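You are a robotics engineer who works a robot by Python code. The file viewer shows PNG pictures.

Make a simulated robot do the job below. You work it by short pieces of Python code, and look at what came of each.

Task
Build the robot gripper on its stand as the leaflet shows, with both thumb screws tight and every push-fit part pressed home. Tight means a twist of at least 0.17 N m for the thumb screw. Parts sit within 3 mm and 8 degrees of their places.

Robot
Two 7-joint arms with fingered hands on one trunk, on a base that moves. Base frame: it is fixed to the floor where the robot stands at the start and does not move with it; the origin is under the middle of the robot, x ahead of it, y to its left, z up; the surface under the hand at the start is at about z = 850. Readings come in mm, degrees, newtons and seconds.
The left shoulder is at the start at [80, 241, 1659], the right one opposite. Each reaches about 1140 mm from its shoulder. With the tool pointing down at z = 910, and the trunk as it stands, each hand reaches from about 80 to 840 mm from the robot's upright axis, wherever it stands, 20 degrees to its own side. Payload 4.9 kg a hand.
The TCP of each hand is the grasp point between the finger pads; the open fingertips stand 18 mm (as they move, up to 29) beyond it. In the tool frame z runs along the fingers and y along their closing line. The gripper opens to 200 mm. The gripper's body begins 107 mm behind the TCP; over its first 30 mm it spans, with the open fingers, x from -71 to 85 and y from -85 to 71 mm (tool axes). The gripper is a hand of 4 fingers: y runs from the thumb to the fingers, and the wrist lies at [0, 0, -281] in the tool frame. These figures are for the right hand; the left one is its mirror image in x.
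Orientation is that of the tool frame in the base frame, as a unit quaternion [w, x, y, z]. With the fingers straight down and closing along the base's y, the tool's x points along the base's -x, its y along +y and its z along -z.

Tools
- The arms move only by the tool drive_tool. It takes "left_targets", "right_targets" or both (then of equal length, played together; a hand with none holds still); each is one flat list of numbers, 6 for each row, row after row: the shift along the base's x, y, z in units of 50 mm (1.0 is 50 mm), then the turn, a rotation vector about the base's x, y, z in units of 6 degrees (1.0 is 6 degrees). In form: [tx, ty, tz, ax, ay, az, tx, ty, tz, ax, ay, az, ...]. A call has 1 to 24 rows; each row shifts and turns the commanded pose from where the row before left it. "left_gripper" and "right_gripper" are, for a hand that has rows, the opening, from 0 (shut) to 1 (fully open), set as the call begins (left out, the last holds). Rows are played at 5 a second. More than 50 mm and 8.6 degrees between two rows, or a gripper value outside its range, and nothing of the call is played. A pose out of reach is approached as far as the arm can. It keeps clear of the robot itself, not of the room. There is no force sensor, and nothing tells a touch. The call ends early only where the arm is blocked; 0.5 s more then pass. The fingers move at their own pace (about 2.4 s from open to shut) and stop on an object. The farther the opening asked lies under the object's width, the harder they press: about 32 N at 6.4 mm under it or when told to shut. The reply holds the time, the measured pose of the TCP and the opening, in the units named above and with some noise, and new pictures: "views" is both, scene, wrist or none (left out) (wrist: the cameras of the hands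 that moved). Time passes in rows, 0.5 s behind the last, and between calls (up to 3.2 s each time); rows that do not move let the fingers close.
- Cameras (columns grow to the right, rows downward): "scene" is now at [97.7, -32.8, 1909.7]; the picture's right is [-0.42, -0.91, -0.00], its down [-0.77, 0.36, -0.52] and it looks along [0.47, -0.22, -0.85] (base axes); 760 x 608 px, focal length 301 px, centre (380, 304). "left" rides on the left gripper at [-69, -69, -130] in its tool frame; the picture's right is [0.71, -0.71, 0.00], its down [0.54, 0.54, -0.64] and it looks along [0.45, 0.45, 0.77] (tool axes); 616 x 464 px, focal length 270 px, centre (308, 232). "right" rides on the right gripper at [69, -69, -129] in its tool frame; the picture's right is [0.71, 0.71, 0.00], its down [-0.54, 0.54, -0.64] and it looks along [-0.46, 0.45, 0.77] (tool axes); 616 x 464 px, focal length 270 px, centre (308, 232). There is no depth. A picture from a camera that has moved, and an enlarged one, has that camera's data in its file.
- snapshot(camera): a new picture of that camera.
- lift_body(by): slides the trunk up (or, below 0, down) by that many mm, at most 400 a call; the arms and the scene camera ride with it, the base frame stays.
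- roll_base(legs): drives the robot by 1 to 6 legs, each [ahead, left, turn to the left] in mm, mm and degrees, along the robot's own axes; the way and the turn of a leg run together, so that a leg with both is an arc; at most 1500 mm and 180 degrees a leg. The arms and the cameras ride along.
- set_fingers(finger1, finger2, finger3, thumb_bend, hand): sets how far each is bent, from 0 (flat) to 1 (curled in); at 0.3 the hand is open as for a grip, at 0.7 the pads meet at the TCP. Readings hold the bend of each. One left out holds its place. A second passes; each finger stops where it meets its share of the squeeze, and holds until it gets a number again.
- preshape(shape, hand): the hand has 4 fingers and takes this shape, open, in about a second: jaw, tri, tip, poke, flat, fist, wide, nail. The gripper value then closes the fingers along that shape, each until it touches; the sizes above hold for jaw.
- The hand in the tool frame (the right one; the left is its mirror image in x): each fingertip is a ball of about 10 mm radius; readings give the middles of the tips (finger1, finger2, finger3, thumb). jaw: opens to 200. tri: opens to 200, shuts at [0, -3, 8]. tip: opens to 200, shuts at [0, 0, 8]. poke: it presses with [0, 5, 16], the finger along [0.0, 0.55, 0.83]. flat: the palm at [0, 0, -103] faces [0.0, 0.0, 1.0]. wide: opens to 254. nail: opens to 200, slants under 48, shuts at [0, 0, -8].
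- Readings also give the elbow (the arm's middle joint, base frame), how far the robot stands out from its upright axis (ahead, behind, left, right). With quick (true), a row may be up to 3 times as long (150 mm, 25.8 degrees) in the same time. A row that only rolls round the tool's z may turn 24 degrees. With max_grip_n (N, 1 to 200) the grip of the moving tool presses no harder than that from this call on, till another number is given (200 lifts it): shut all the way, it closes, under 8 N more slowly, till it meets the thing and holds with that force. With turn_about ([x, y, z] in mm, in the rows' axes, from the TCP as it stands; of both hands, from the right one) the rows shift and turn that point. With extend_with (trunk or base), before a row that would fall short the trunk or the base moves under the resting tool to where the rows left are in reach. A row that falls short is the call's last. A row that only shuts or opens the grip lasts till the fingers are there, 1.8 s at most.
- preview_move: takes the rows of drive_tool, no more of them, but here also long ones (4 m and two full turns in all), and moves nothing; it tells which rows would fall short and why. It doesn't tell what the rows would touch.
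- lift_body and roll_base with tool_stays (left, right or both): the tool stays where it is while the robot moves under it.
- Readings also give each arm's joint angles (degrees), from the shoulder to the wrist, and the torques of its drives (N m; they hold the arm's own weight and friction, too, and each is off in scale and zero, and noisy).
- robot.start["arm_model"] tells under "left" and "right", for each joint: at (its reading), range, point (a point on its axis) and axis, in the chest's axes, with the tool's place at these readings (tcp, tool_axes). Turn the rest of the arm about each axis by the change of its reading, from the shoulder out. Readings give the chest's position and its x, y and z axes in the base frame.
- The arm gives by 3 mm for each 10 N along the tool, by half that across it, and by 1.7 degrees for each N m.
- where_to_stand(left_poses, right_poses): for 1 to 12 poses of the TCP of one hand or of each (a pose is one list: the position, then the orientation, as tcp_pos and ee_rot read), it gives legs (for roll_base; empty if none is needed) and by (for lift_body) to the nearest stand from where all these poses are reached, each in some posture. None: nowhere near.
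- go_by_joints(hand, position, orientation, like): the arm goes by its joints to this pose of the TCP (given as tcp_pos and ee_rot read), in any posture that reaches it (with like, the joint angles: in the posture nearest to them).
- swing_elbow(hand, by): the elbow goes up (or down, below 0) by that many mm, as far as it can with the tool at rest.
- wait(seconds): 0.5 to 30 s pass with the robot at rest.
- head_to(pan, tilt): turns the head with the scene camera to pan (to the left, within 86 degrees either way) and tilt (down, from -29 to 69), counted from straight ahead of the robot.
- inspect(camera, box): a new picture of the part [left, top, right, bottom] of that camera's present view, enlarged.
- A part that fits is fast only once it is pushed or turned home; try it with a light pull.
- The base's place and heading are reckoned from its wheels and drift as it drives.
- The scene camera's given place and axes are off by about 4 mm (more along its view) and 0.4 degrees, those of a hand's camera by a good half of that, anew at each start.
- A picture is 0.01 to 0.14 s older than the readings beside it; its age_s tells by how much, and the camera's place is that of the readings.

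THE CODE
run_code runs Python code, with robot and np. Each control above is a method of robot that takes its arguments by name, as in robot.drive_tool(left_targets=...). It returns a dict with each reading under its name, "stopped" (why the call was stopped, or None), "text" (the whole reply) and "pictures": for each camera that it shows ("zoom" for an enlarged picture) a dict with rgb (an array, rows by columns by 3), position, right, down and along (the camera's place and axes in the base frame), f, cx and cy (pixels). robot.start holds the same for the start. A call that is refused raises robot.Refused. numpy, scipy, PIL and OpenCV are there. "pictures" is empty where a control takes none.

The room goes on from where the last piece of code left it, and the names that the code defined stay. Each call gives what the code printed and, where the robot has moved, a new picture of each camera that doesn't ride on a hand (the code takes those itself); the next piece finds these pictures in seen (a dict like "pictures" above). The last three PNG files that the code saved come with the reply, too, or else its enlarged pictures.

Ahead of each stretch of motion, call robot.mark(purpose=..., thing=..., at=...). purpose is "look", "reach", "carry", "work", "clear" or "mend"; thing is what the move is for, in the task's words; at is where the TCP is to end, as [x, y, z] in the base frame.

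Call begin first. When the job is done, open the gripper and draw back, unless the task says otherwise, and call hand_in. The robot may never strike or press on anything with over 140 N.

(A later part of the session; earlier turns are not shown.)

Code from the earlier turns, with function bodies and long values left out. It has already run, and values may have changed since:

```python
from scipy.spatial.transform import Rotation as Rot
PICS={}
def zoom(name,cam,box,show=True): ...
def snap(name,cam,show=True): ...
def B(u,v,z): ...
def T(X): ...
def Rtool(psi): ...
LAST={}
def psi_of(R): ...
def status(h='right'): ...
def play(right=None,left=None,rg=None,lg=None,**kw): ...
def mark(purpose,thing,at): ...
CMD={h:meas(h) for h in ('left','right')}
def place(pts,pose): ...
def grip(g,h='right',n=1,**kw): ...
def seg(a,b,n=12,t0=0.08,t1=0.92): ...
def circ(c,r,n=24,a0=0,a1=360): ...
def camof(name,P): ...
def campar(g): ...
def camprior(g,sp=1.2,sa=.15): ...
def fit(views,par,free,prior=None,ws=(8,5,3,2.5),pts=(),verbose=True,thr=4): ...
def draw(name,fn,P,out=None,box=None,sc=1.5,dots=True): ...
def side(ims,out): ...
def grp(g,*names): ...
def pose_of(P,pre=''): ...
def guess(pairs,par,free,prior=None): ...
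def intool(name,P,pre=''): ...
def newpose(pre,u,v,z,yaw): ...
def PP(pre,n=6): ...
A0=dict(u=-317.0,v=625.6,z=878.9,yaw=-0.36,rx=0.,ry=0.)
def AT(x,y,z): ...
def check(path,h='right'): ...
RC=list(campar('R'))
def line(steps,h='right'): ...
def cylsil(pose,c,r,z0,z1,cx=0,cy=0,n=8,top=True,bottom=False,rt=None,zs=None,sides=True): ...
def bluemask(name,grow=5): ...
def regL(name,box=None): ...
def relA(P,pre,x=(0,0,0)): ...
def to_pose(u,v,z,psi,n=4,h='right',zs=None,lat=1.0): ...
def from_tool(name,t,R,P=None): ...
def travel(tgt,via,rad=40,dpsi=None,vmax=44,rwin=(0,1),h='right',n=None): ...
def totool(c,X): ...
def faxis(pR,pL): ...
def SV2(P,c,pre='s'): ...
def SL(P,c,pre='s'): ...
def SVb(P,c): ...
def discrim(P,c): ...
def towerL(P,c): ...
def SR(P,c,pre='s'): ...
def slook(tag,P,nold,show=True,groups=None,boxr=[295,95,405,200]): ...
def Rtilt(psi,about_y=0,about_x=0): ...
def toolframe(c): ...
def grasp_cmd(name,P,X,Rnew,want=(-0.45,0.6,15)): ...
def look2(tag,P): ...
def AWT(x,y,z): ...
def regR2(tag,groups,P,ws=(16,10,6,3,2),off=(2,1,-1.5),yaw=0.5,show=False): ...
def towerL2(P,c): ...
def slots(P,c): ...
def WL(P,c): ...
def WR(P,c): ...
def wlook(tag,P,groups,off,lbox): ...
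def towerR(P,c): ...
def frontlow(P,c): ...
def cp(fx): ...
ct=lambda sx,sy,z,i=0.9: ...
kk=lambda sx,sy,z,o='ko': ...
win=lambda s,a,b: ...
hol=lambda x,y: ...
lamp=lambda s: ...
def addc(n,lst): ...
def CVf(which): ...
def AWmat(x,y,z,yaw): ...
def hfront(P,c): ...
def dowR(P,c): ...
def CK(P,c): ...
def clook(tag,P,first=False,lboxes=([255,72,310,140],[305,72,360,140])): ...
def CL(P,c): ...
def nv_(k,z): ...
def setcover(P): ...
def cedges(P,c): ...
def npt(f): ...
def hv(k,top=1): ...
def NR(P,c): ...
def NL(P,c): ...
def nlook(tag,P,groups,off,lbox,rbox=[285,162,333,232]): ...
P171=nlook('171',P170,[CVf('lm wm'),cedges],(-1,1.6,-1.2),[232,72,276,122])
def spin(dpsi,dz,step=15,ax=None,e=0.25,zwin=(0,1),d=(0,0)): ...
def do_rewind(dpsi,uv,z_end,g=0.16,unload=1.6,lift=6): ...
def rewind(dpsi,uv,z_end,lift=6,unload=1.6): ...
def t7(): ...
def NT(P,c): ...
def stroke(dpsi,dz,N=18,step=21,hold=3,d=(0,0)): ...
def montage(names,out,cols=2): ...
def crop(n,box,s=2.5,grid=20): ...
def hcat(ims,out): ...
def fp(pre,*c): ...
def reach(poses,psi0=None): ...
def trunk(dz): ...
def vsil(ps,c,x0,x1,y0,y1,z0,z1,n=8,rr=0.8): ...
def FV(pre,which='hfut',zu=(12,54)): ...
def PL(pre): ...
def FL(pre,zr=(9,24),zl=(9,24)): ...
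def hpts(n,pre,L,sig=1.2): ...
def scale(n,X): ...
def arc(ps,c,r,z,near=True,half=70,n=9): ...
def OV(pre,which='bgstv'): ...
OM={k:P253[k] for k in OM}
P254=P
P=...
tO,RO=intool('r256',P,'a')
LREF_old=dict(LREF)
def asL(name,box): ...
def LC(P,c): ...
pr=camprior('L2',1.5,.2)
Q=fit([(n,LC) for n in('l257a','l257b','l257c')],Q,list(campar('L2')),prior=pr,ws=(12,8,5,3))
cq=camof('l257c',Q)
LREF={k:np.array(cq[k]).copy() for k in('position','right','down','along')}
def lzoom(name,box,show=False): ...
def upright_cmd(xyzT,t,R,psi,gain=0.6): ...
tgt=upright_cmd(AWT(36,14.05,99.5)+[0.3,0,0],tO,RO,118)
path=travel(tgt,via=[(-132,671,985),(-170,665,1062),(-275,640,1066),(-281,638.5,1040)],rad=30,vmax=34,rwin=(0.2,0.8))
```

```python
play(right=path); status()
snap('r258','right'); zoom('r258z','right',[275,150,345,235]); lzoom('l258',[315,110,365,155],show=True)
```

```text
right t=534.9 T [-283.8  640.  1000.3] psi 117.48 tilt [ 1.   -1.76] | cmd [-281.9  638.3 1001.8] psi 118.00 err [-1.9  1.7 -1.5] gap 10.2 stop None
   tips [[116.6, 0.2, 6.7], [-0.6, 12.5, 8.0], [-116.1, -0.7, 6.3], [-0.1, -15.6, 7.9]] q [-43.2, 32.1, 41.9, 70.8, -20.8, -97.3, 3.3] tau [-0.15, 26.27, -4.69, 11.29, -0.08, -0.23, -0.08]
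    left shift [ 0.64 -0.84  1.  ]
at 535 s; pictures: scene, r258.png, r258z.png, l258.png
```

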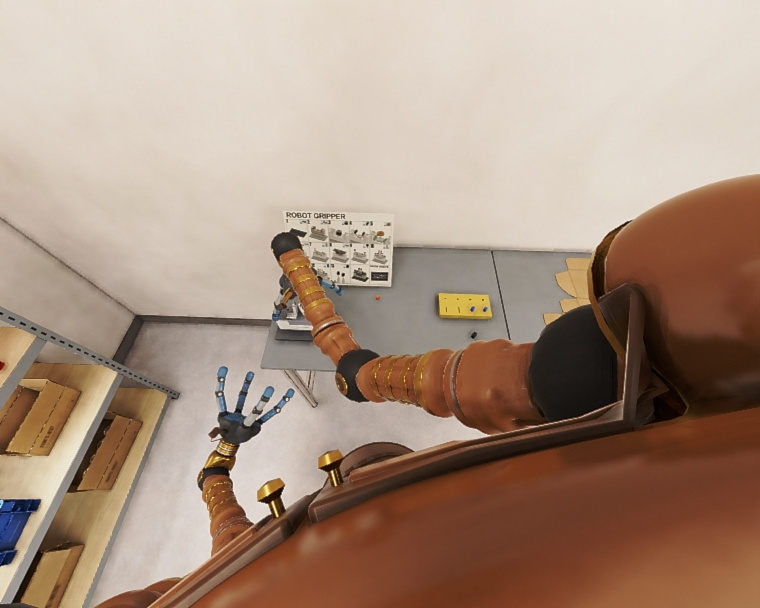

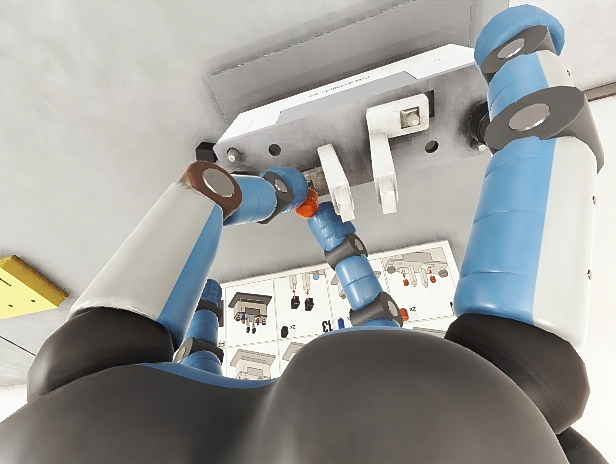

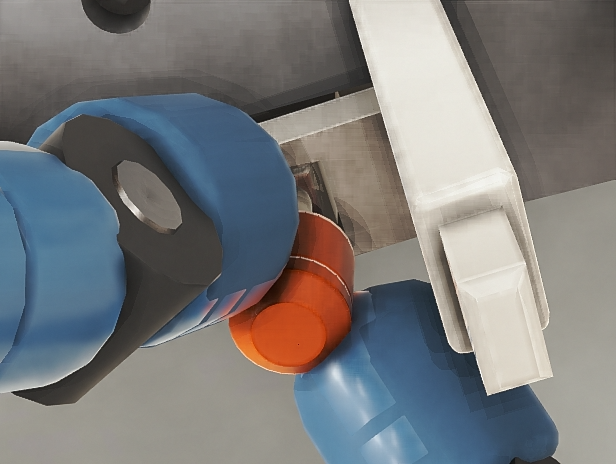

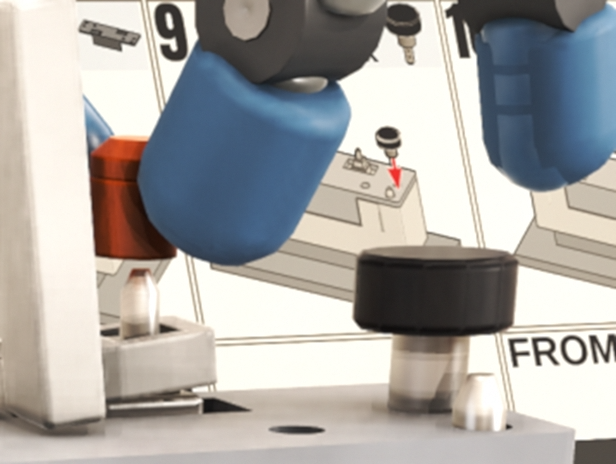

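```python
def regQ(tag,seeds,groups,P,yaw=0.14,show=True):
    b=snap(tag,'right',show=False); P=dict(P); P.update(campar('R')); grp('R',tag); P['R_c']=yaw
    P=guess([(tag,u,v,cp(x)) for u,v,x in seeds],P,RC[:3],camprior('R',3,.15))
    return regR2(tag,groups,P,off=T(np.array([P[k] for k in RC[:3]])),yaw=yaw,ws=(8,5,4,3,2),show=show)
def fedge(x0,x1,s=-1): return lambda P,c:[place(seg((x0,s*P['cw'],P['ct']-.15),(x1,s*P['cw'],P['ct']-.15),12),pose_of(P,'c'))]
P=setcover(P171); P.update(OM)
P=regQ('r259',[(274.5,150,(50,-13.54,6.06)),(432,146.5,(-50,13.54,6.06))],[CVf('lp'),CVf('lm')],P)
zoom('r259c','right',[280,165,340,235],show=False); grp('R','r259c'); bluemask('r259c',3); lzoom('l259',[318,118,342,146]); bluemask('l259',3)
P.update(zip(PP('a'),from_tool('r259c',tO,RO,P))); print('pred',relA(P,'a'))
P.update(newpose('p',*AT(36.02,14.09,77.4),A0['yaw']))
def PIN(P,c): return cylsil(pose_of(P,'p'),c,3.0,9.5,12.5,n=5,top=False)+[place(circ((0,0,17.3),1.5,8),pose_of(P,'p'))]
side([draw('r259c',lambda P,c:OV('a')(P,c)+PIN(P,c),P,sc=1),draw('l259',lambda P,c:OV('a','bgv')(P,c)+PIN(P,c),P,sc=1)],'a259'); P259=P
```

```text
guess {'R_x': 1.31, 'R_y': -2.65, 'R_z': -1.76} rms 0.30
R_x=1.27(0.46), R_y=-2.51(0.50), R_z=-1.91(0.23), R_a=0.01(0.14), R_b=-0.01(0.14), R_c=0.05(0.06)
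    ['r259_0 16/16 med 0.13', 'r259_1 16/16 med 0.24']
    cam corr T [ 1.66  2.27 -1.91]
    left shift [ 0.64 -0.84  1.  ]
pred [34.98 15.09 97.11]
at 535 s; pictures: reg.png, a259.png
```

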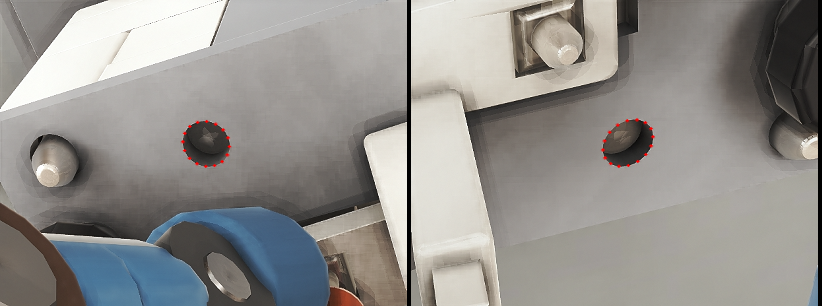

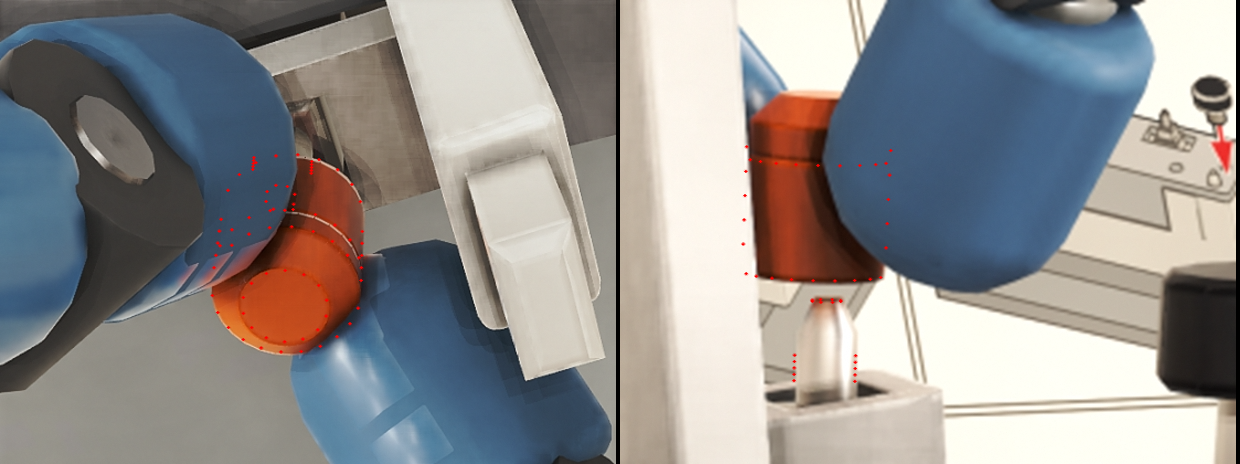

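```python
def caplook(tag,P,groups,lbox,t,R,pre='a',fn=None,rbox=[280,165,340,235],extra=None):
    off=T(np.array([P[k] for k in RC[:3]])); P=regR2('r'+tag,groups,P,off=off,yaw=P['R_c'],ws=(14,8,5,3,2))
    zoom('r%sc'%tag,'right',rbox,show=False); grp('R','r%sc'%tag); bluemask('r%sc'%tag,3); lzoom('l'+tag,lbox); bluemask('l'+tag,3)
    P.update(zip(PP(pre),from_tool('r%sc'%tag,t,R,P))); print('pred',relA(P,pre))
    f=fn or (lambda P,c:OV(pre)(P,c)); ex=extra or PIN
    side([draw('r%sc'%tag,f,P,sc=1),draw('l'+tag,lambda P,c:f(P,c)+ex(P,c),P,sc=1)],'a'+tag); return P
mark('work','cap',(-281,637.5,990))
play(right=line([(0.55,-0.5,-0.3),(0.45,-0.4,-0.7)])); status()
P=caplook('260',P259,[CVf('lp'),CVf('lm')],[318,118,342,146],tO,RO)
```

```text
right t=535.5 T [-283.8  637.6 1000. ] psi 117.97 tilt [ 1.15 -1.68] | cmd [-280.9  637.4 1000.8] psi 118.00 err [-2.9  0.2 -0.8] gap 10.2 stop None
   tips [[116.6, 0.2, 6.7], [-0.6, 12.5, 8.0], [-116.1, -0.7, 6.3], [-0.1, -15.6, 7.9]] q [-43.3, 31.9, 41.8, 71.0, -20.7, -97.4, 2.9] tau [-0.33, 26.19, -4.49, 11.26, -0.12, -0.22, 0.01]
R_x=1.52(0.45), R_y=-2.89(0.50), R_z=0.41(0.24), R_a=-0.03(0.14), R_b=0.01(0.14), R_c=0.08(0.06)
    ['r260_0 16/16 med 0.12', 'r260_1 16/16 med 0.13']
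    cam corr T [1.88 2.66 0.41]
    left shift [ 0.63 -0.61  1.  ]
pred [35.64 13.73 96.36]
at 536 s; pictures: scene, a260.png
```

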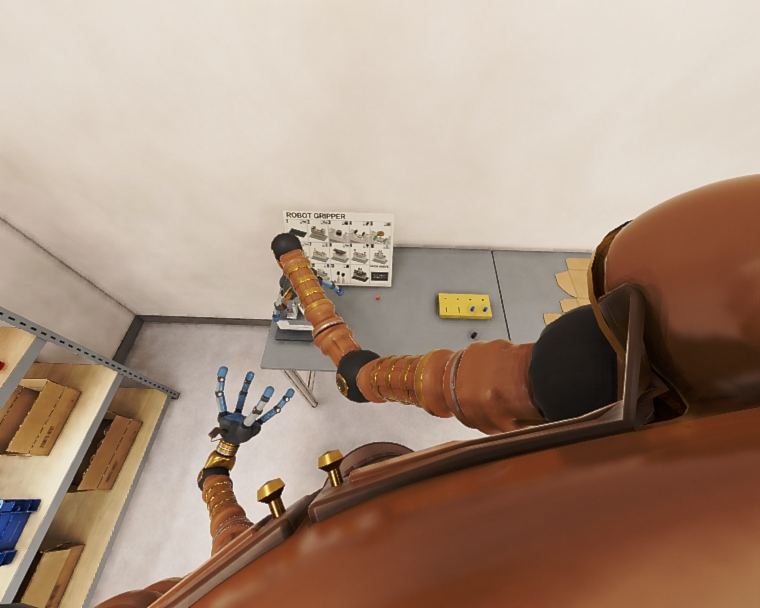

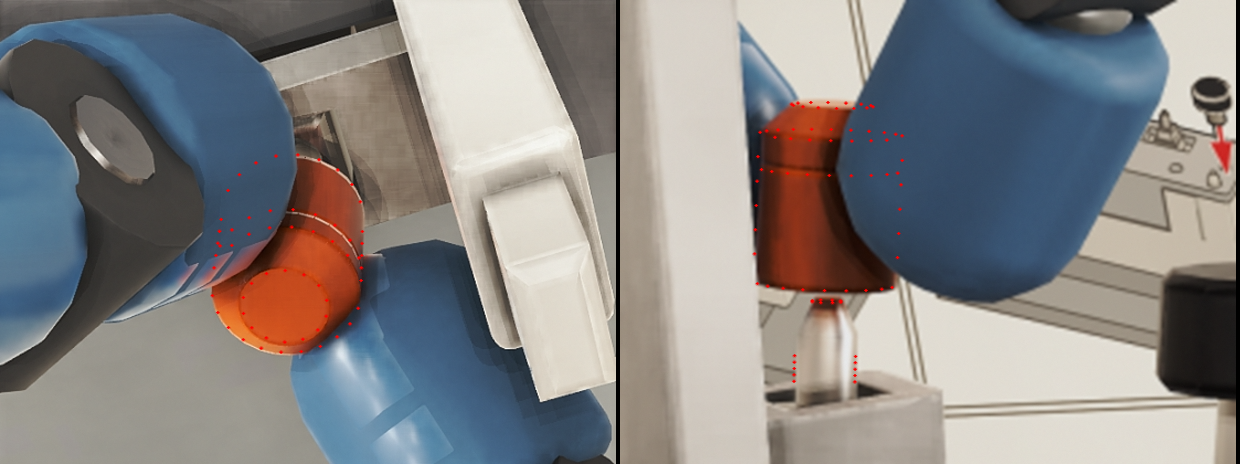

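```python
play(right=line([(0.2,0.15,-1.2),(0.1,0.1,-1.6),(0,0,-1.6),(0,0,-1.6)])); status()
P=caplook('261',P,[CVf('lp'),CVf('lm')],[318,118,342,146],tO,RO)
```

```text
right t=536.8 T [-283.   637.6  993.8] psi 117.97 tilt [ 1.04 -1.65] | cmd [-280.6  637.7  994.8] psi 118.00 err [-2.4 -0.1 -1. ] gap 10.3 stop None
   tips [[116.6, 0.2, 6.7], [-0.6, 12.5, 8.0], [-116.1, -0.7, 6.3], [-0.1, -15.6, 7.9]] q [-43.1, 31.8, 41.8, 70.3, -20.6, -96.6, 3.0] tau [-0.25, 26.06, -4.55, 11.28, -0.11, -0.33, -0.05]
R_x=0.92(0.44), R_y=-3.55(0.49), R_z=-1.59(0.24), R_a=-0.02(0.14), R_b=0.01(0.14), R_c=0.07(0.06)
    ['r261_0 16/16 med 0.22', 'r261_1 16/16 med 0.18']
    cam corr T [ 2.75  2.43 -1.59]
    left shift [ 0.6 -0.6  1. ]
pred [36.47 14.15 89.94]
at 537 s; pictures: scene, a261.png
```

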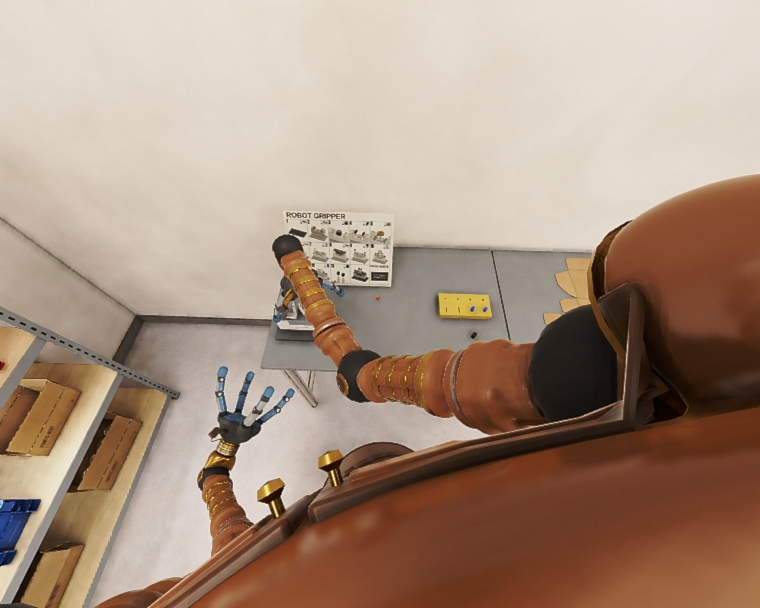

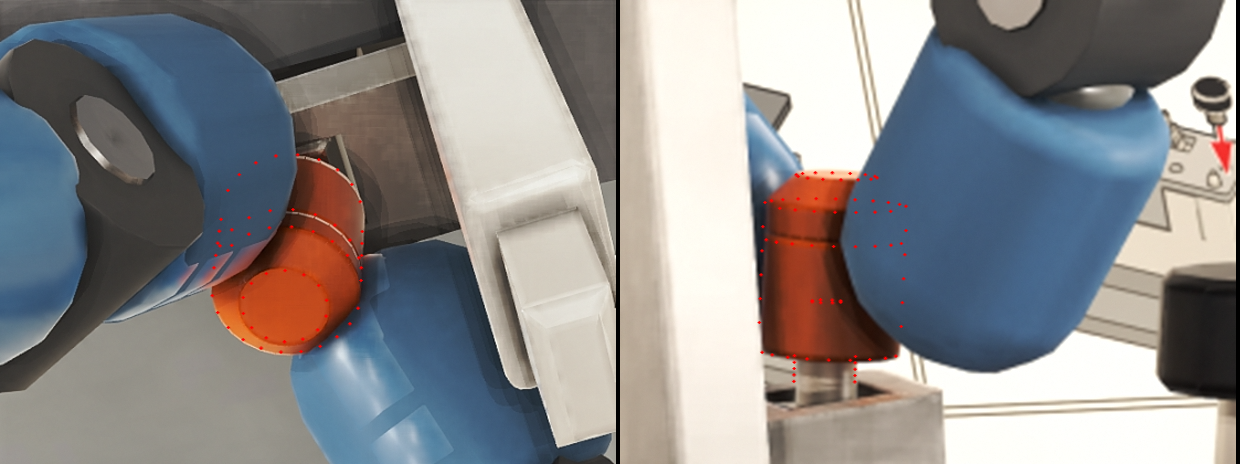

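```python
play(right=line([(-0.15,0,-1.2),(-0.1,0,-1.2),(0,0,-0.8)])); status()
P=caplook('262',P,[CVf('lp'),CVf('lm')],[318,118,342,146],tO,RO)
```

```text
right t=537.6 T [-283.4  639.2  990.2] psi 118.05 tilt [ 1.26 -1.72] | cmd [-280.9  637.7  991.6] psi 118.00 err [-2.5  1.5 -1.4] gap 9.3 stop None
   tips [[116.6, 0.2, 6.7], [-0.5, 13.6, 7.9], [-114.9, -0.2, 6.6], [-0.1, -14.5, 7.9]] q [-43.0, 31.9, 41.8, 69.7, -20.6, -96.2, 3.1] tau [0.23, 26.67, -4.7, 11.0, -0.11, -0.18, -0.02]
R_x=0.55(0.43), R_y=-2.04(0.48), R_z=-1.11(0.24), R_a=-0.01(0.14), R_b=0.01(0.14), R_c=0.06(0.06)
    ['r262_0 16/16 med 0.24', 'r262_1 16/16 med 0.24']
    cam corr T [ 1.57  1.42 -1.11]
    left shift [ 0.63 -0.66  1.  ]
pred [35.62 14.15 87.35]
at 538 s; pictures: scene, a262.png
```

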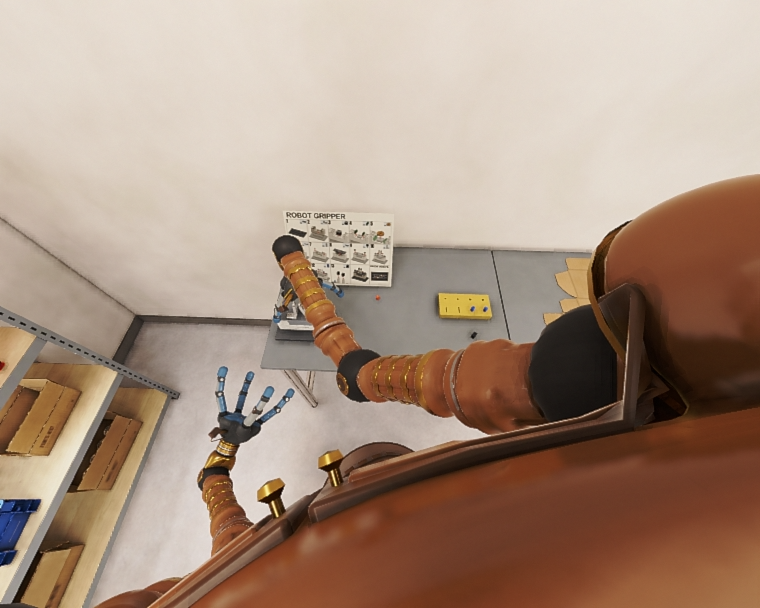

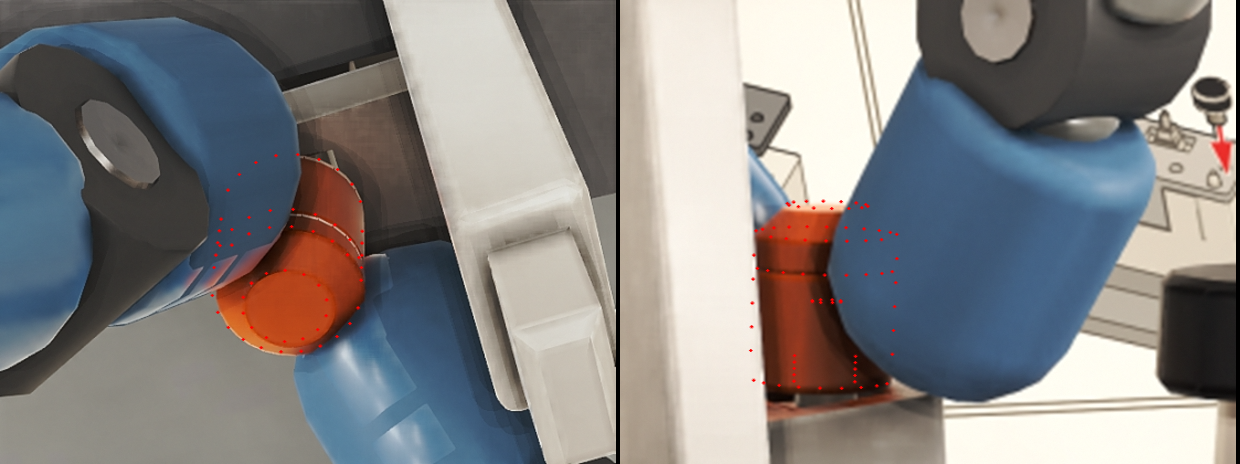

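```python
g=grasp_cmd('r262c',P,B(*AT(36.02,14.09,103)),Rtool(118),want=(-0.3,0.0,25.0)); print(g)
c0=CMD['right']; up=to_pose(*g,118,n=4,lat=1.0)
play(right=[c0,c0]+up,rg=0.13); status()
lzoom('l263',[318,112,346,146],show=True)
grip(0,n=3,max_grip_n=20); status()
zoom('r263','right',[270,150,345,235]); lzoom('l263b',[318,112,346,146],show=True)
```

```text
[-279.19491057  637.28626172 1008.85488021]
right t=540.0 T [-281.   638.  1008.1] psi 118.13 tilt [0.25 0.04] | cmd [-279.2  637.3 1008.9] psi 118.00 err [-1.8  0.7 -0.8] gap 25.4 stop None
   tips [[146.4, -0.2, -13.6], [0.9, 23.3, 7.9], [-146.1, 0.1, -12.8], [0.0, -23.6, 8.0]] q [-44.5, 30.4, 41.6, 74.5, -20.0, -97.6, 3.2] tau [0.53, 25.64, -4.67, 10.76, -0.26, -0.29, -0.02]
    left shift [ 0.64 -0.26  1.  ]
right t=541.9 T [-281.1  637.9 1007.9] psi 118.13 tilt [0.25 0.04] | cmd [-279.2  637.3 1008.9] psi 118.00 err [-1.9  0.6 -1. ] gap 0.0 stop None
   tips [[129.3, 0.3, -0.9], [-0.4, 7.3, 8.0], [-129.7, 0.4, -1.5], [0.2, -5.9, 8.7]] q [-44.4, 30.4, 41.5, 74.4, -20.1, -97.6, 3.2] tau [0.07, 25.4, -4.48, 11.07, -0.17, -0.21, -0.04]
    left shift [ 0.69 -0.56  1.  ]
at 542 s; pictures: scene, l263.png, r263.png, l263b.png
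```

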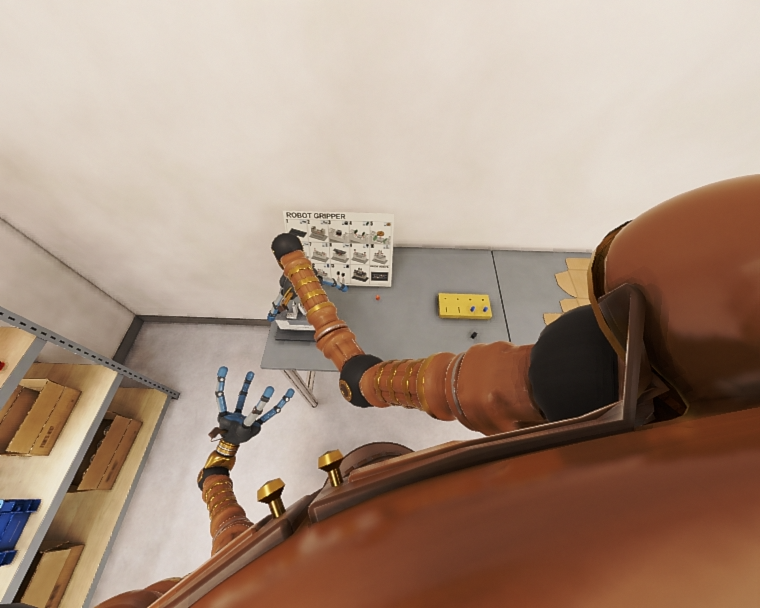

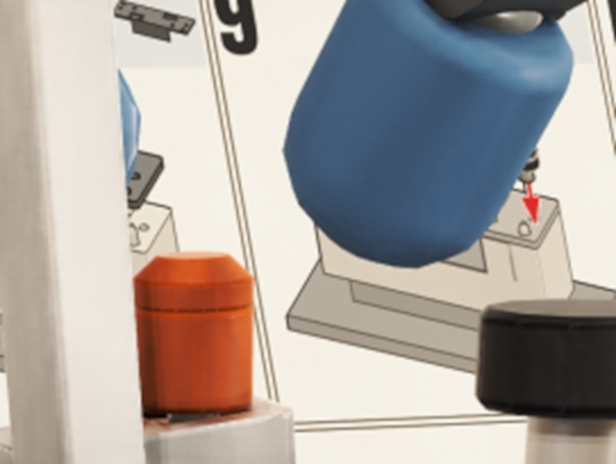

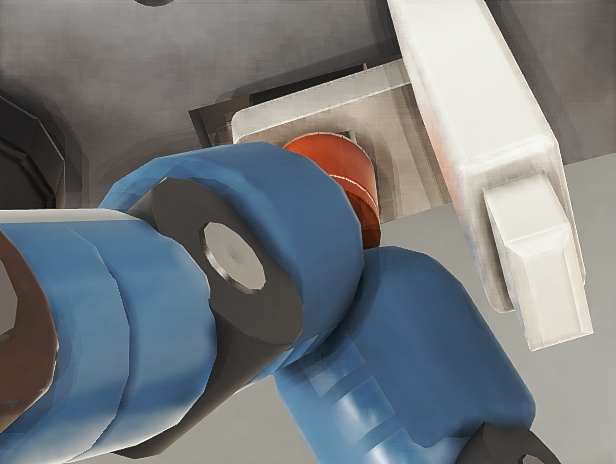

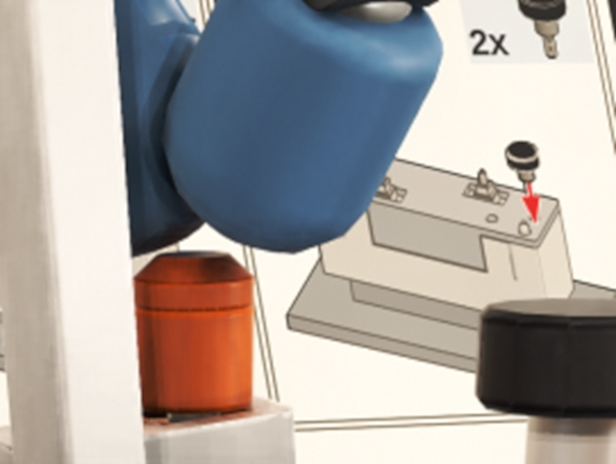

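```python
t0=np.array(LAST['right_joint torques'])
def force(t0):
    tq=np.array(LAST['right_joint torques']); return -(tq[3]-t0[3])/0.4, -(tq[1]-t0[1])
play(right=line([(0,0,-2),(0,0,-2),(0,0,-1.5),(0,0,-1)])); status(); print(force(t0))
lzoom('l264a',[318,112,346,146],show=True)
play(right=line([(0,0,-1.2),(0,0,-1.2),(0,0,-1.1)])); status(); print(force(t0))
lzoom('l264',[318,112,346,146],show=True); zoom('r264','right',[270,150,345,235])
```

```text
right t=543.2 T [-281.6  637.4 1002.2] psi 118.13 tilt [0.14 0.08] | cmd [-279.2  637.3 1002.4] psi 118.00 err [-2.4  0.2 -0.2] gap 0.0 stop None
   tips [[129.0, -0.6, -1.3], [0.0, 7.7, 7.8], [-128.6, 0.3, -0.7], [-0.3, -7.0, 7.2]] q [-44.2, 30.3, 41.5, 73.7, -20.0, -96.8, 3.3] tau [-0.07, 23.6, -4.03, 9.6, -0.13, -0.38, -0.06]
(np.float64(3.6750000000000016), np.float64(1.7999999999999972))
    left shift [ 1.11 -0.66  1.  ]
right t=544.3 T [-282.5  637.9 1000.4] psi 117.97 tilt [0.21 0.29] | cmd [-279.2  637.3  998.9] psi 118.00 err [-3.3  0.6  1.5] gap 0.0 stop None
   tips [[126.3, 0.3, 1.6], [0.4, 6.9, 7.9], [-125.5, 0.0, 0.6], [-0.3, -7.0, 7.2]] q [-44.1, 30.5, 41.4, 73.3, -20.0, -96.5, 3.3] tau [-0.08, 21.09, -3.12, 6.95, 0.01, -0.15, -0.04]
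(np.float64(10.299999999999999), np.float64(4.309999999999999))
    left shift [-0.37 -0.2   1.  ]
at 544 s; pictures: scene, l264a.png, l264.png, r264.png
```

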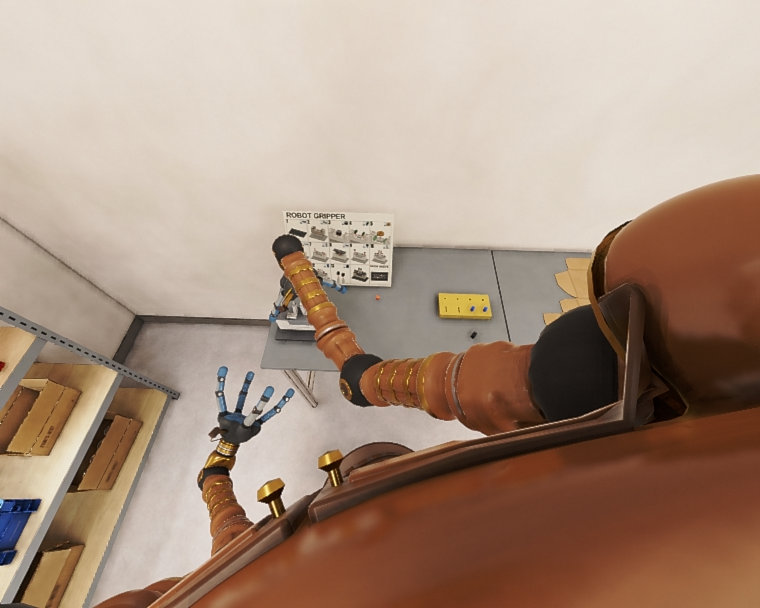

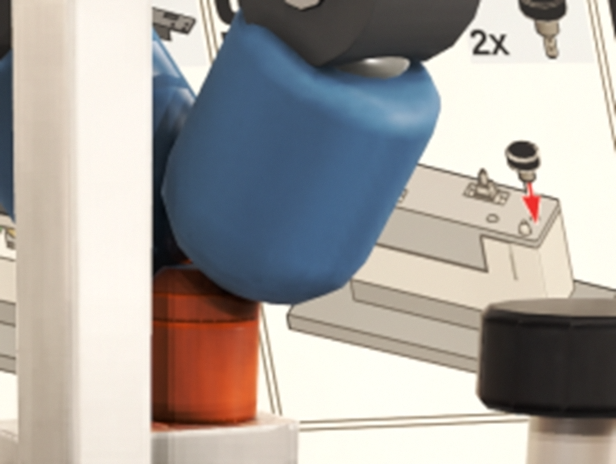

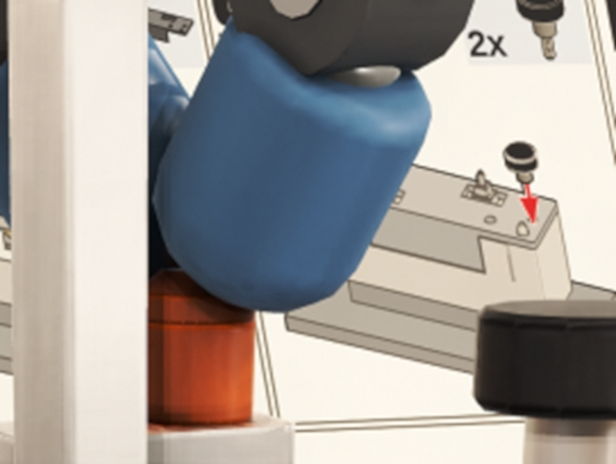

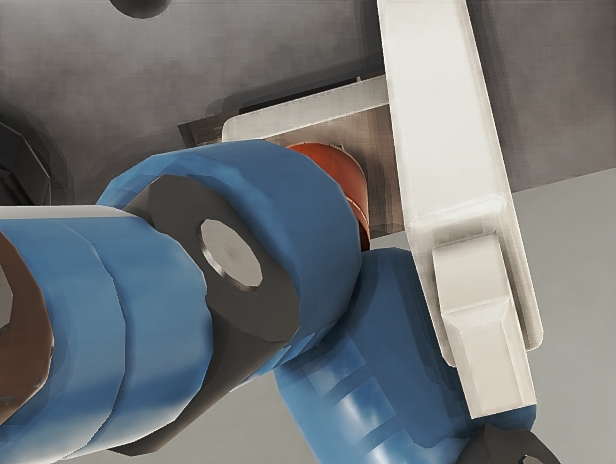

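```python
play(right=line([(0.4,-0.1,-1.6),(0.4,-0.1,-1.6),(0.3,0,-1.5),(0.2,0,-1.0)])); status(); print(force(t0))
lzoom('l265',[318,112,346,146],show=True); zoom('r265','right',[270,150,345,235])
```

```text
right t=545.3 T [-282.4  637.8 1000. ] psi 117.97 tilt [0.1  0.33] | cmd [-277.9  637.1  993.2] psi 118.00 err [-4.5  0.7  6.8] gap 0.0 stop None
   tips [[116.0, 0.0, 5.8], [0.4, 6.9, 7.9], [-116.9, -0.3, 5.7], [0.7, -7.0, 6.9]] q [-44.0, 30.4, 41.4, 73.2, -19.9, -96.2, 3.4] tau [-1.15, 13.83, -1.3, 2.46, 0.35, -0.22, -0.01]
(np.float64(21.525), np.float64(11.569999999999999))
    left shift [-1.42  0.76  1.  ]
at 545 s; pictures: scene, l265.png, r265.png
```

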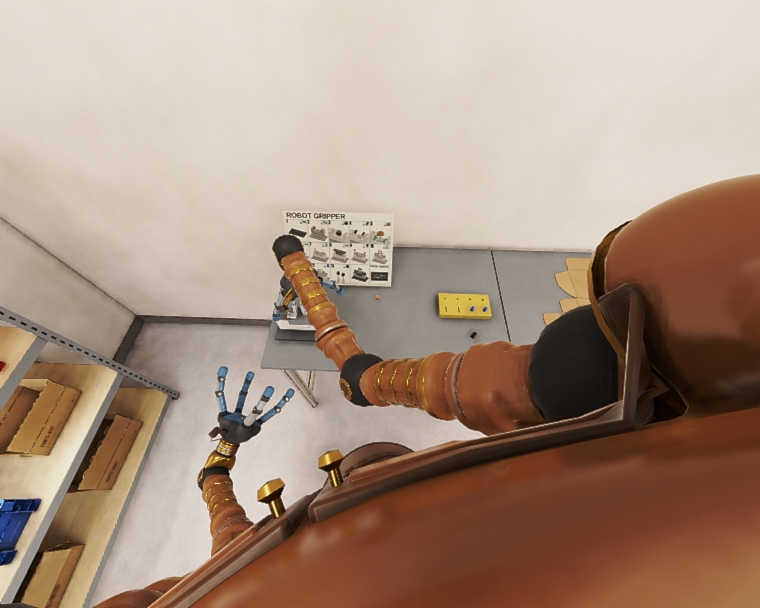

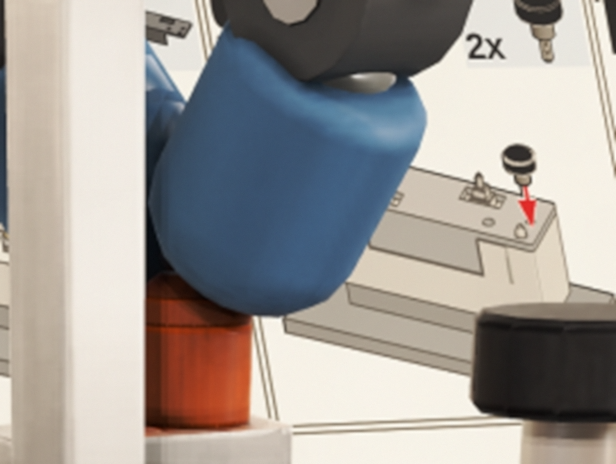

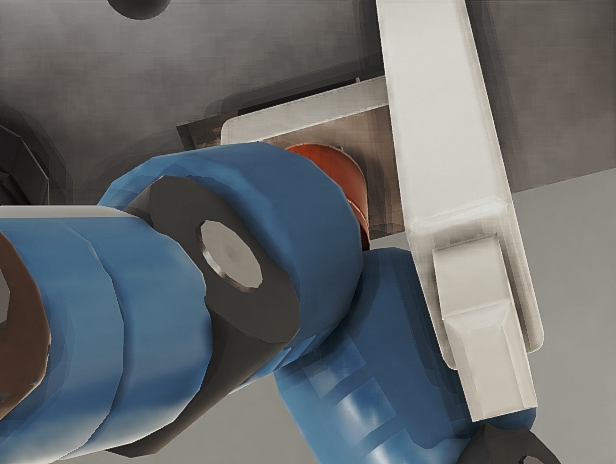

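```python
play(right=line([(-0.4,0.1,3),(-0.5,0.1,4),(-0.4,0,3.5),(0,0,2)])); status()
lzoom('l266a',[305,75,355,150],show=True)
c0=CMD['right']; dn=to_pose(-279.6,637.4,992.6,118,n=4)
play(right=[c0,c0]+dn,rg=0.13); status(); t1=np.array(LAST['right_joint torques'])
grip(0,n=3,max_grip_n=10); status(); print(force(t1))
lzoom('l266b',[318,112,346,146],show=True)
play(right=line([(0,0,0.8),(0,0,0.8)])); status(); print(force(t1))
lzoom('l266c',[318,112,346,146],show=True)
```

```text
right t=546.6 T [-281.2  637.  1004.8] psi 118.13 tilt [0.25 0.04] | cmd [-279.2  637.3 1005.7] psi 118.00 err [-2.  -0.3 -0.9] gap 0.0 stop None
   tips [[116.0, 0.0, 5.8], [0.4, 6.9, 7.9], [-115.6, 0.5, 6.7], [-0.1, -6.1, 7.6]] q [-44.2, 30.2, 41.3, 74.0, -19.8, -97.2, 3.3] tau [0.44, 25.83, -4.55, 10.76, -0.2, -0.16, -0.03]
    left shift [0.16 0.58 1.  ]
right t=548.8 T [-281.2  638.7  991.9] psi 118.13 tilt [0.25 0.04] | cmd [-279.6  637.4  992.6] psi 118.00 err [-1.6  1.3 -0.7] gap 27.4 stop None
   tips [[146.3, 0.3, -12.7], [0.2, 22.6, 8.1], [-146.2, 0.8, -13.7], [0.1, -22.9, 7.7]] q [-43.8, 30.2, 41.2, 72.1, -19.7, -95.5, 3.7] tau [0.19, 25.87, -4.36, 11.02, -0.19, -0.15, -0.06]
right t=550.5 T [-281.1  638.8  991.8] psi 118.13 tilt [0.25 0.04] | cmd [-279.6  637.4  992.6] psi 118.00 err [-1.5  1.4 -0.8] gap 10.5 stop None
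   tips [[132.5, -0.4, -2.3], [0.1, 13.9, 8.3], [-132.3, 0.0, -2.4], [1.1, -14.1, 8.2]] q [-43.8, 30.2, 41.2, 72.2, -19.7, -95.4, 3.7] tau [-0.21, 26.13, -4.52, 11.47, -0.1, -0.16, -0.03]
(np.float64(-1.1250000000000027), np.float64(-0.259999999999998))
    left shift [ 0.78 -0.22  1.  ]
right t=551.4 T [-280.6  636.2  990.6] psi 118.13 tilt [0.25 0.04] | cmd [-279.6  637.4  994.2] psi 118.00 err [-1.  -1.2 -3.6] gap 10.2 stop None
   tips [[118.6, -0.2, 4.6], [0.1, 13.9, 8.3], [-116.0, 0.8, 6.4], [0.3, -13.9, 7.4]] q [-43.9, 30.1, 41.2, 72.5, -19.6, -95.6, 3.7] tau [-0.33, 26.15, -4.45, 12.2, -0.1, -0.33, -0.07]
(np.float64(-2.9499999999999993), np.float64(-0.2799999999999976))
    left shift [ 1.57 -0.63  1.  ]
at 551 s; pictures: scene, l266a.png, l266b.png, l266c.png
```

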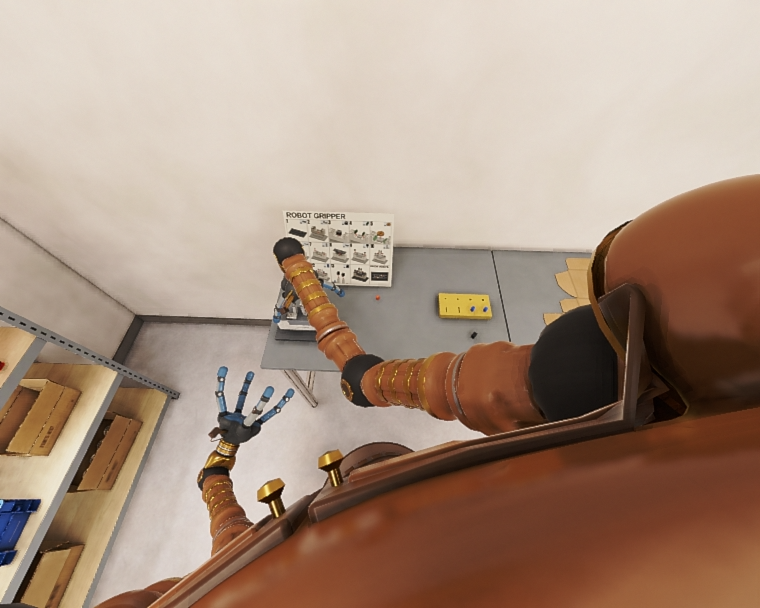

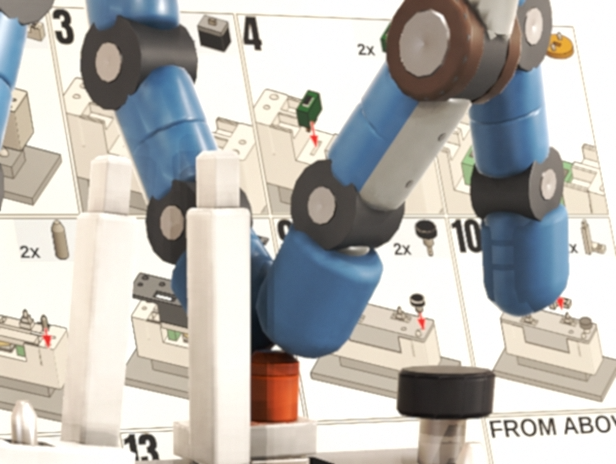

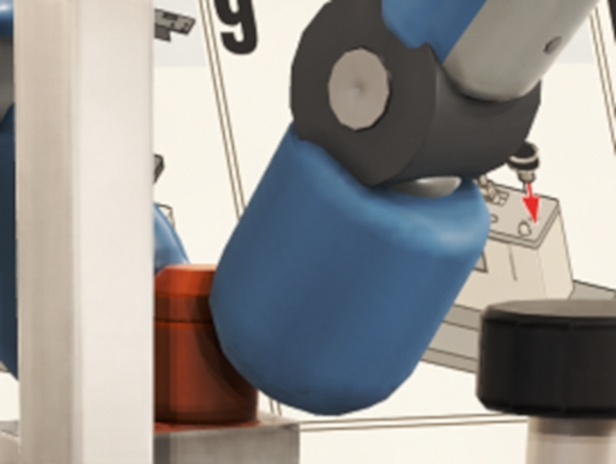

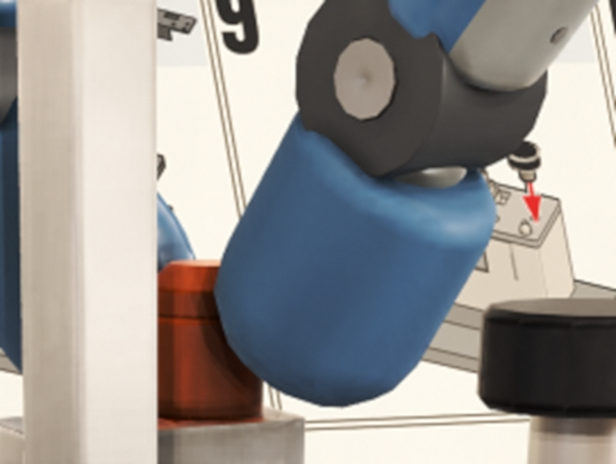

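```python
mark('clear','cap',(-279.6,637.4,1020))
play(right=line([(0,0,-1),(0,0,0),(0,0,4),(0,0,10),(0,0,12),(1,1,8)]),rg=0.145); status()
path=travel((B(-48.5,765.8,905),Rtool(125)),via=[(-270,643,1045),(-130,722,1040),(-55,762,970)],rad=35,vmax=38,rwin=(0.3,0.8)); check(path+[(B(-48.5,765.8,870),Rtool(125))]); print(np.array([np.r_[T(p),psi_of(R)] for p,R in path]).round(0))
lzoom('l267',[262,75,362,165],show=True)
```

```text
right t=553.1 T [-280.5  637.3 1024.7] psi 118.13 tilt [0.29 0.15] | cmd [-278.6  638.4 1027.2] psi 118.00 err [-1.9 -1.1 -2.5] gap 28.9 stop None
   tips [[144.8, 0.2, -13.1], [-0.2, 24.1, 7.6], [-144.3, 0.2, -11.1], [-0.3, -23.9, 8.3]] q [-45.0, 30.9, 42.1, 76.5, -20.7, -99.7, 2.4] tau [0.38, 25.67, -4.9, 10.61, -0.23, -0.28, -0.08]
rows 13 q end [-18.  29.  44.  57. -20. -79. -26.] min margin [ 62.  93. 103.  55. 143.  12. 145.] max step 6.8 leaf 22.8
[[-272.  642. 1035.  118.]
 [-254.  652. 1042.  118.]
 [-226.  668. 1043.  118.]
 [-195.  685. 1042.  118.]
 [-164.  703. 1041.  119.]
 [-134.  720. 1034.  121.]
 [-106.  735. 1017.  122.]
 [ -82.  748.  995.  123.]
 [ -62.  758.  968.  125.]
 [ -52.  764.  937.  125.]
 [ -50.  765.  915.  125.]
 [ -48.  766.  905.  125.]]
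    left shift [ 0.76 -0.63  1.  ]
at 553 s; pictures: scene, l267.png
```

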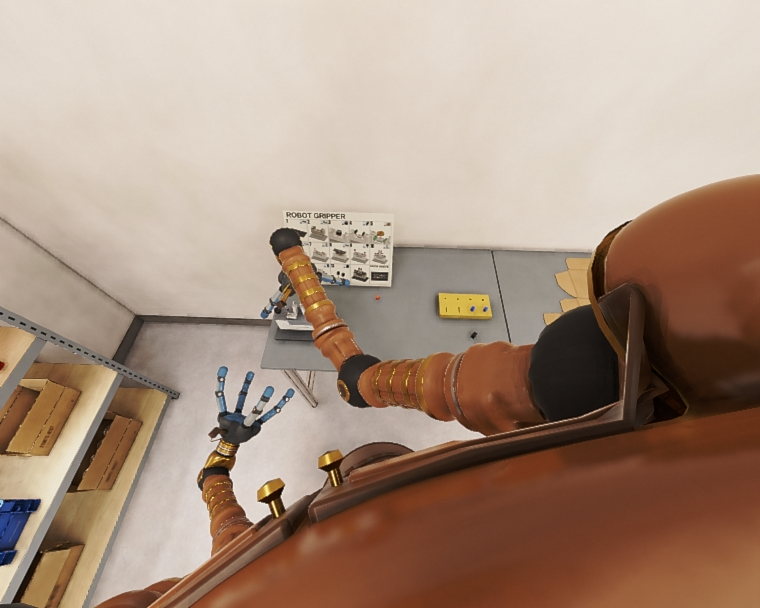

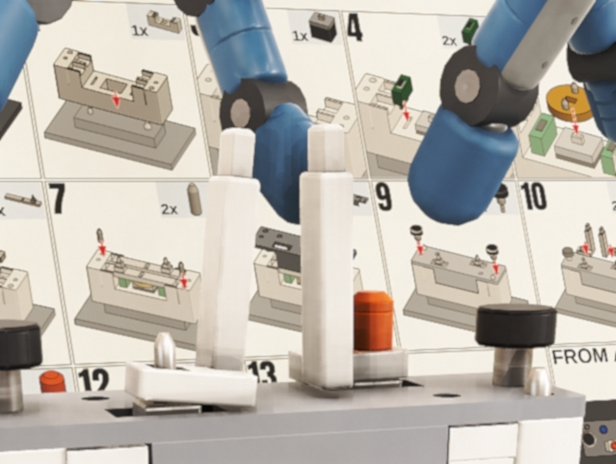

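```python
mark('reach','cap',(-48.5,765.8,871)); play(right=path); status()
zoom('r268','right',[280,140,340,210],show=False); bluemask('r268',3)
im=PICS['r268']['rgb'].astype(int); m=(im[...,0]>im[...,2]+70)&(im[...,0]>im[...,1]+30); ys,xs=np.nonzero(m); print(xs.mean(),ys.mean(),m.sum())
P=dict(OM); P.update(newpose('b',-48.5,765.8,846.7,0))
P=guess([('r268',xs.mean(),ys.mean(),lambda P:place((0,0,7.5),pose_of(P,'b')))],P,['bu','bv'])
P=fit([('r268',OV('b','bstv'))],P,['bu','bv','bz'],prior={'bz':(846.7,1)},ws=(8,5,3)); side([draw('r268',OV('b'),P,sc=1.3)],'a268'); P268=P
X=place((0,0,10),pose_of(P,'b')); print(totool(PICS['r268'],X).round(2)); g=grasp_cmd('r268',P,X,Rtool(125),want=(-0.3,0.0,13.5)); print(g)
```

```text
right t=556.0 T [-50.7 767.  904.7] psi 124.79 tilt [-0.08  0.14] | cmd [-48.5 765.8 905. ] psi 125.00 err [-2.2  1.2 -0.3] gap 28.9 stop None
   tips [[145.9, -0.4, -12.8], [-0.2, 24.1, 7.6], [-144.7, 0.3, -13.0], [-0.3, -23.9, 8.3]] q [-20.4, 28.1, 44.6, 63.7, -19.3, -84.6, -26.6] tau [0.33, 23.42, -4.07, 10.38, -0.27, -0.26, -0.06]
275.50523984442526 229.0823249783924 18512
guess {'bu': -49.4, 'bv': 764.53} rms 0.00
bu=-49.49(0.05), bv=764.03(0.23), bz=848.18(0.43)
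    ['r268 42/51 med 0.41']
[-0.73 -3.28 47.26]
[-46.24097059 763.39123306 871.28655763]
at 556 s; pictures: scene, a268.png
```

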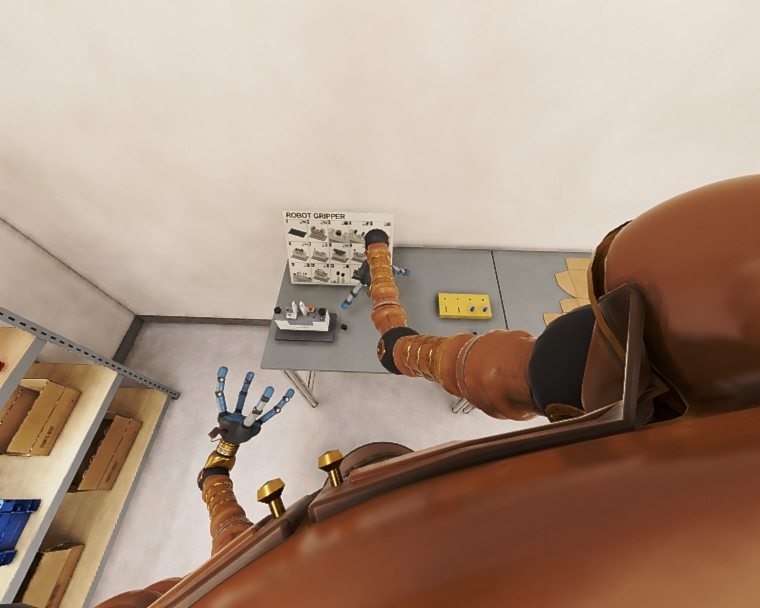

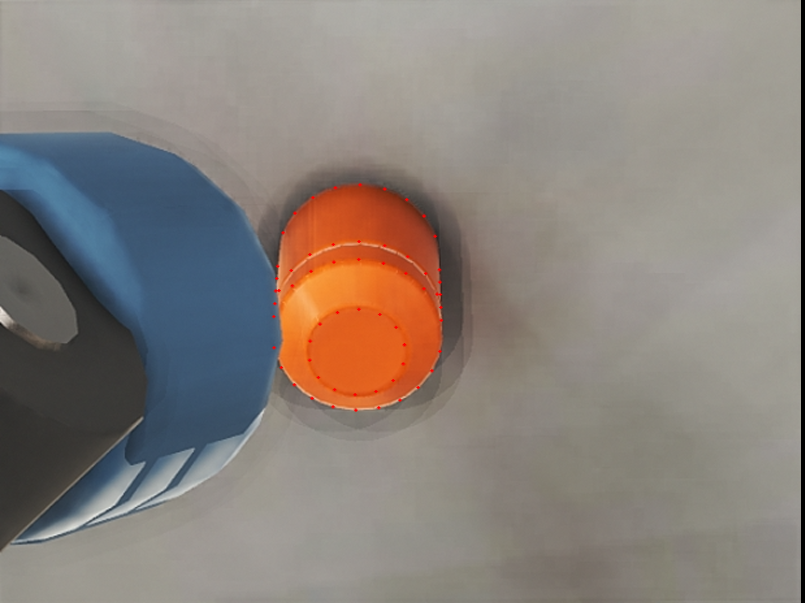

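```python
play(right=to_pose(-46.2,763.6,871.4,125,n=6,lat=0.5)); status()
zoom('r269','right',[280,165,340,235],show=False); bluemask('r269',3)
P=fit([('r269',OV('b','bstv'))],P268,['bu','bv','bz'],prior={'bz':(847.2,1.5)},ws=(20,12,6,3)); side([draw('r269',OV('b'),P,sc=1)],'a269')
w=totool(PICS['r269'],place((0,0,10),pose_of(P,'b'))); print(w.round(2))
if abs(w[0]+0.3)<1.1 and abs(w[1])<2 and w[2]<14.6:
    grip(0,n=3,max_grip_n=8); status()
    mark('carry','cap',(-353,611,1002)); play(right=line([(0,0,3),(0,0,7),(0,0,8),(0,0,4)])); status()
    zoom('r270','right',[280,165,340,235]); bluemask('r270',3)
```

```text
right t=557.5 T [-47.8 765.1 870.1] psi 124.87 tilt [0. 0.] | cmd [-46.2 763.6 871.4] psi 125.00 err [-1.6  1.5 -1.3] gap 28.9 stop None
   tips [[145.9, -0.4, -12.8], [-0.2, 24.1, 7.6], [-144.7, 0.3, -13.0], [-0.3, -23.9, 8.3]] q [-18.5, 28.4, 44.2, 58.0, -19.5, -79.6, -26.2] tau [-0.47, 23.94, -3.59, 10.71, -0.09, -0.2, -0.08]
bu=-49.40(0.04), bv=764.50(0.20), bz=846.86(0.30)
    ['r269 45/51 med 0.30']
[-0.29  0.41 13.41]
right t=559.4 T [-48.3 764.9 870. ] psi 124.87 tilt [-0.08  0.14] | cmd [-46.2 763.6 871.4] psi 125.00 err [-2.1  1.3 -1.4] gap 10.5 stop None
   tips [[125.3, 0.1, 0.9], [0.0, 14.6, 7.7], [-126.2, -0.1, 0.9], [-0.3, -14.1, 8.4]] q [-18.6, 28.3, 44.2, 58.0, -19.5, -79.5, -26.2] tau [0.17, 24.79, -3.74, 10.29, -0.15, -0.2, -0.02]
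right t=560.6 T [-48.7 763.5 893.4] psi 124.87 tilt [-0.08  0.14] | cmd [-46.2 763.6 893.4] psi 125.00 err [-2.5 -0.1  0. ] gap 9.9 stop None
   tips [[116.2, -0.3, 6.9], [0.0, 14.6, 7.7], [-119.5, 0.4, 4.4], [-0.3, -14.1, 8.4]] q [-19.8, 27.5, 44.0, 62.5, -18.7, -83.1, -26.4] tau [0.5, 24.42, -3.86, 10.47, -0.21, -0.17, -0.06]
at 561 s; pictures: scene, a269.png, r270.png
```

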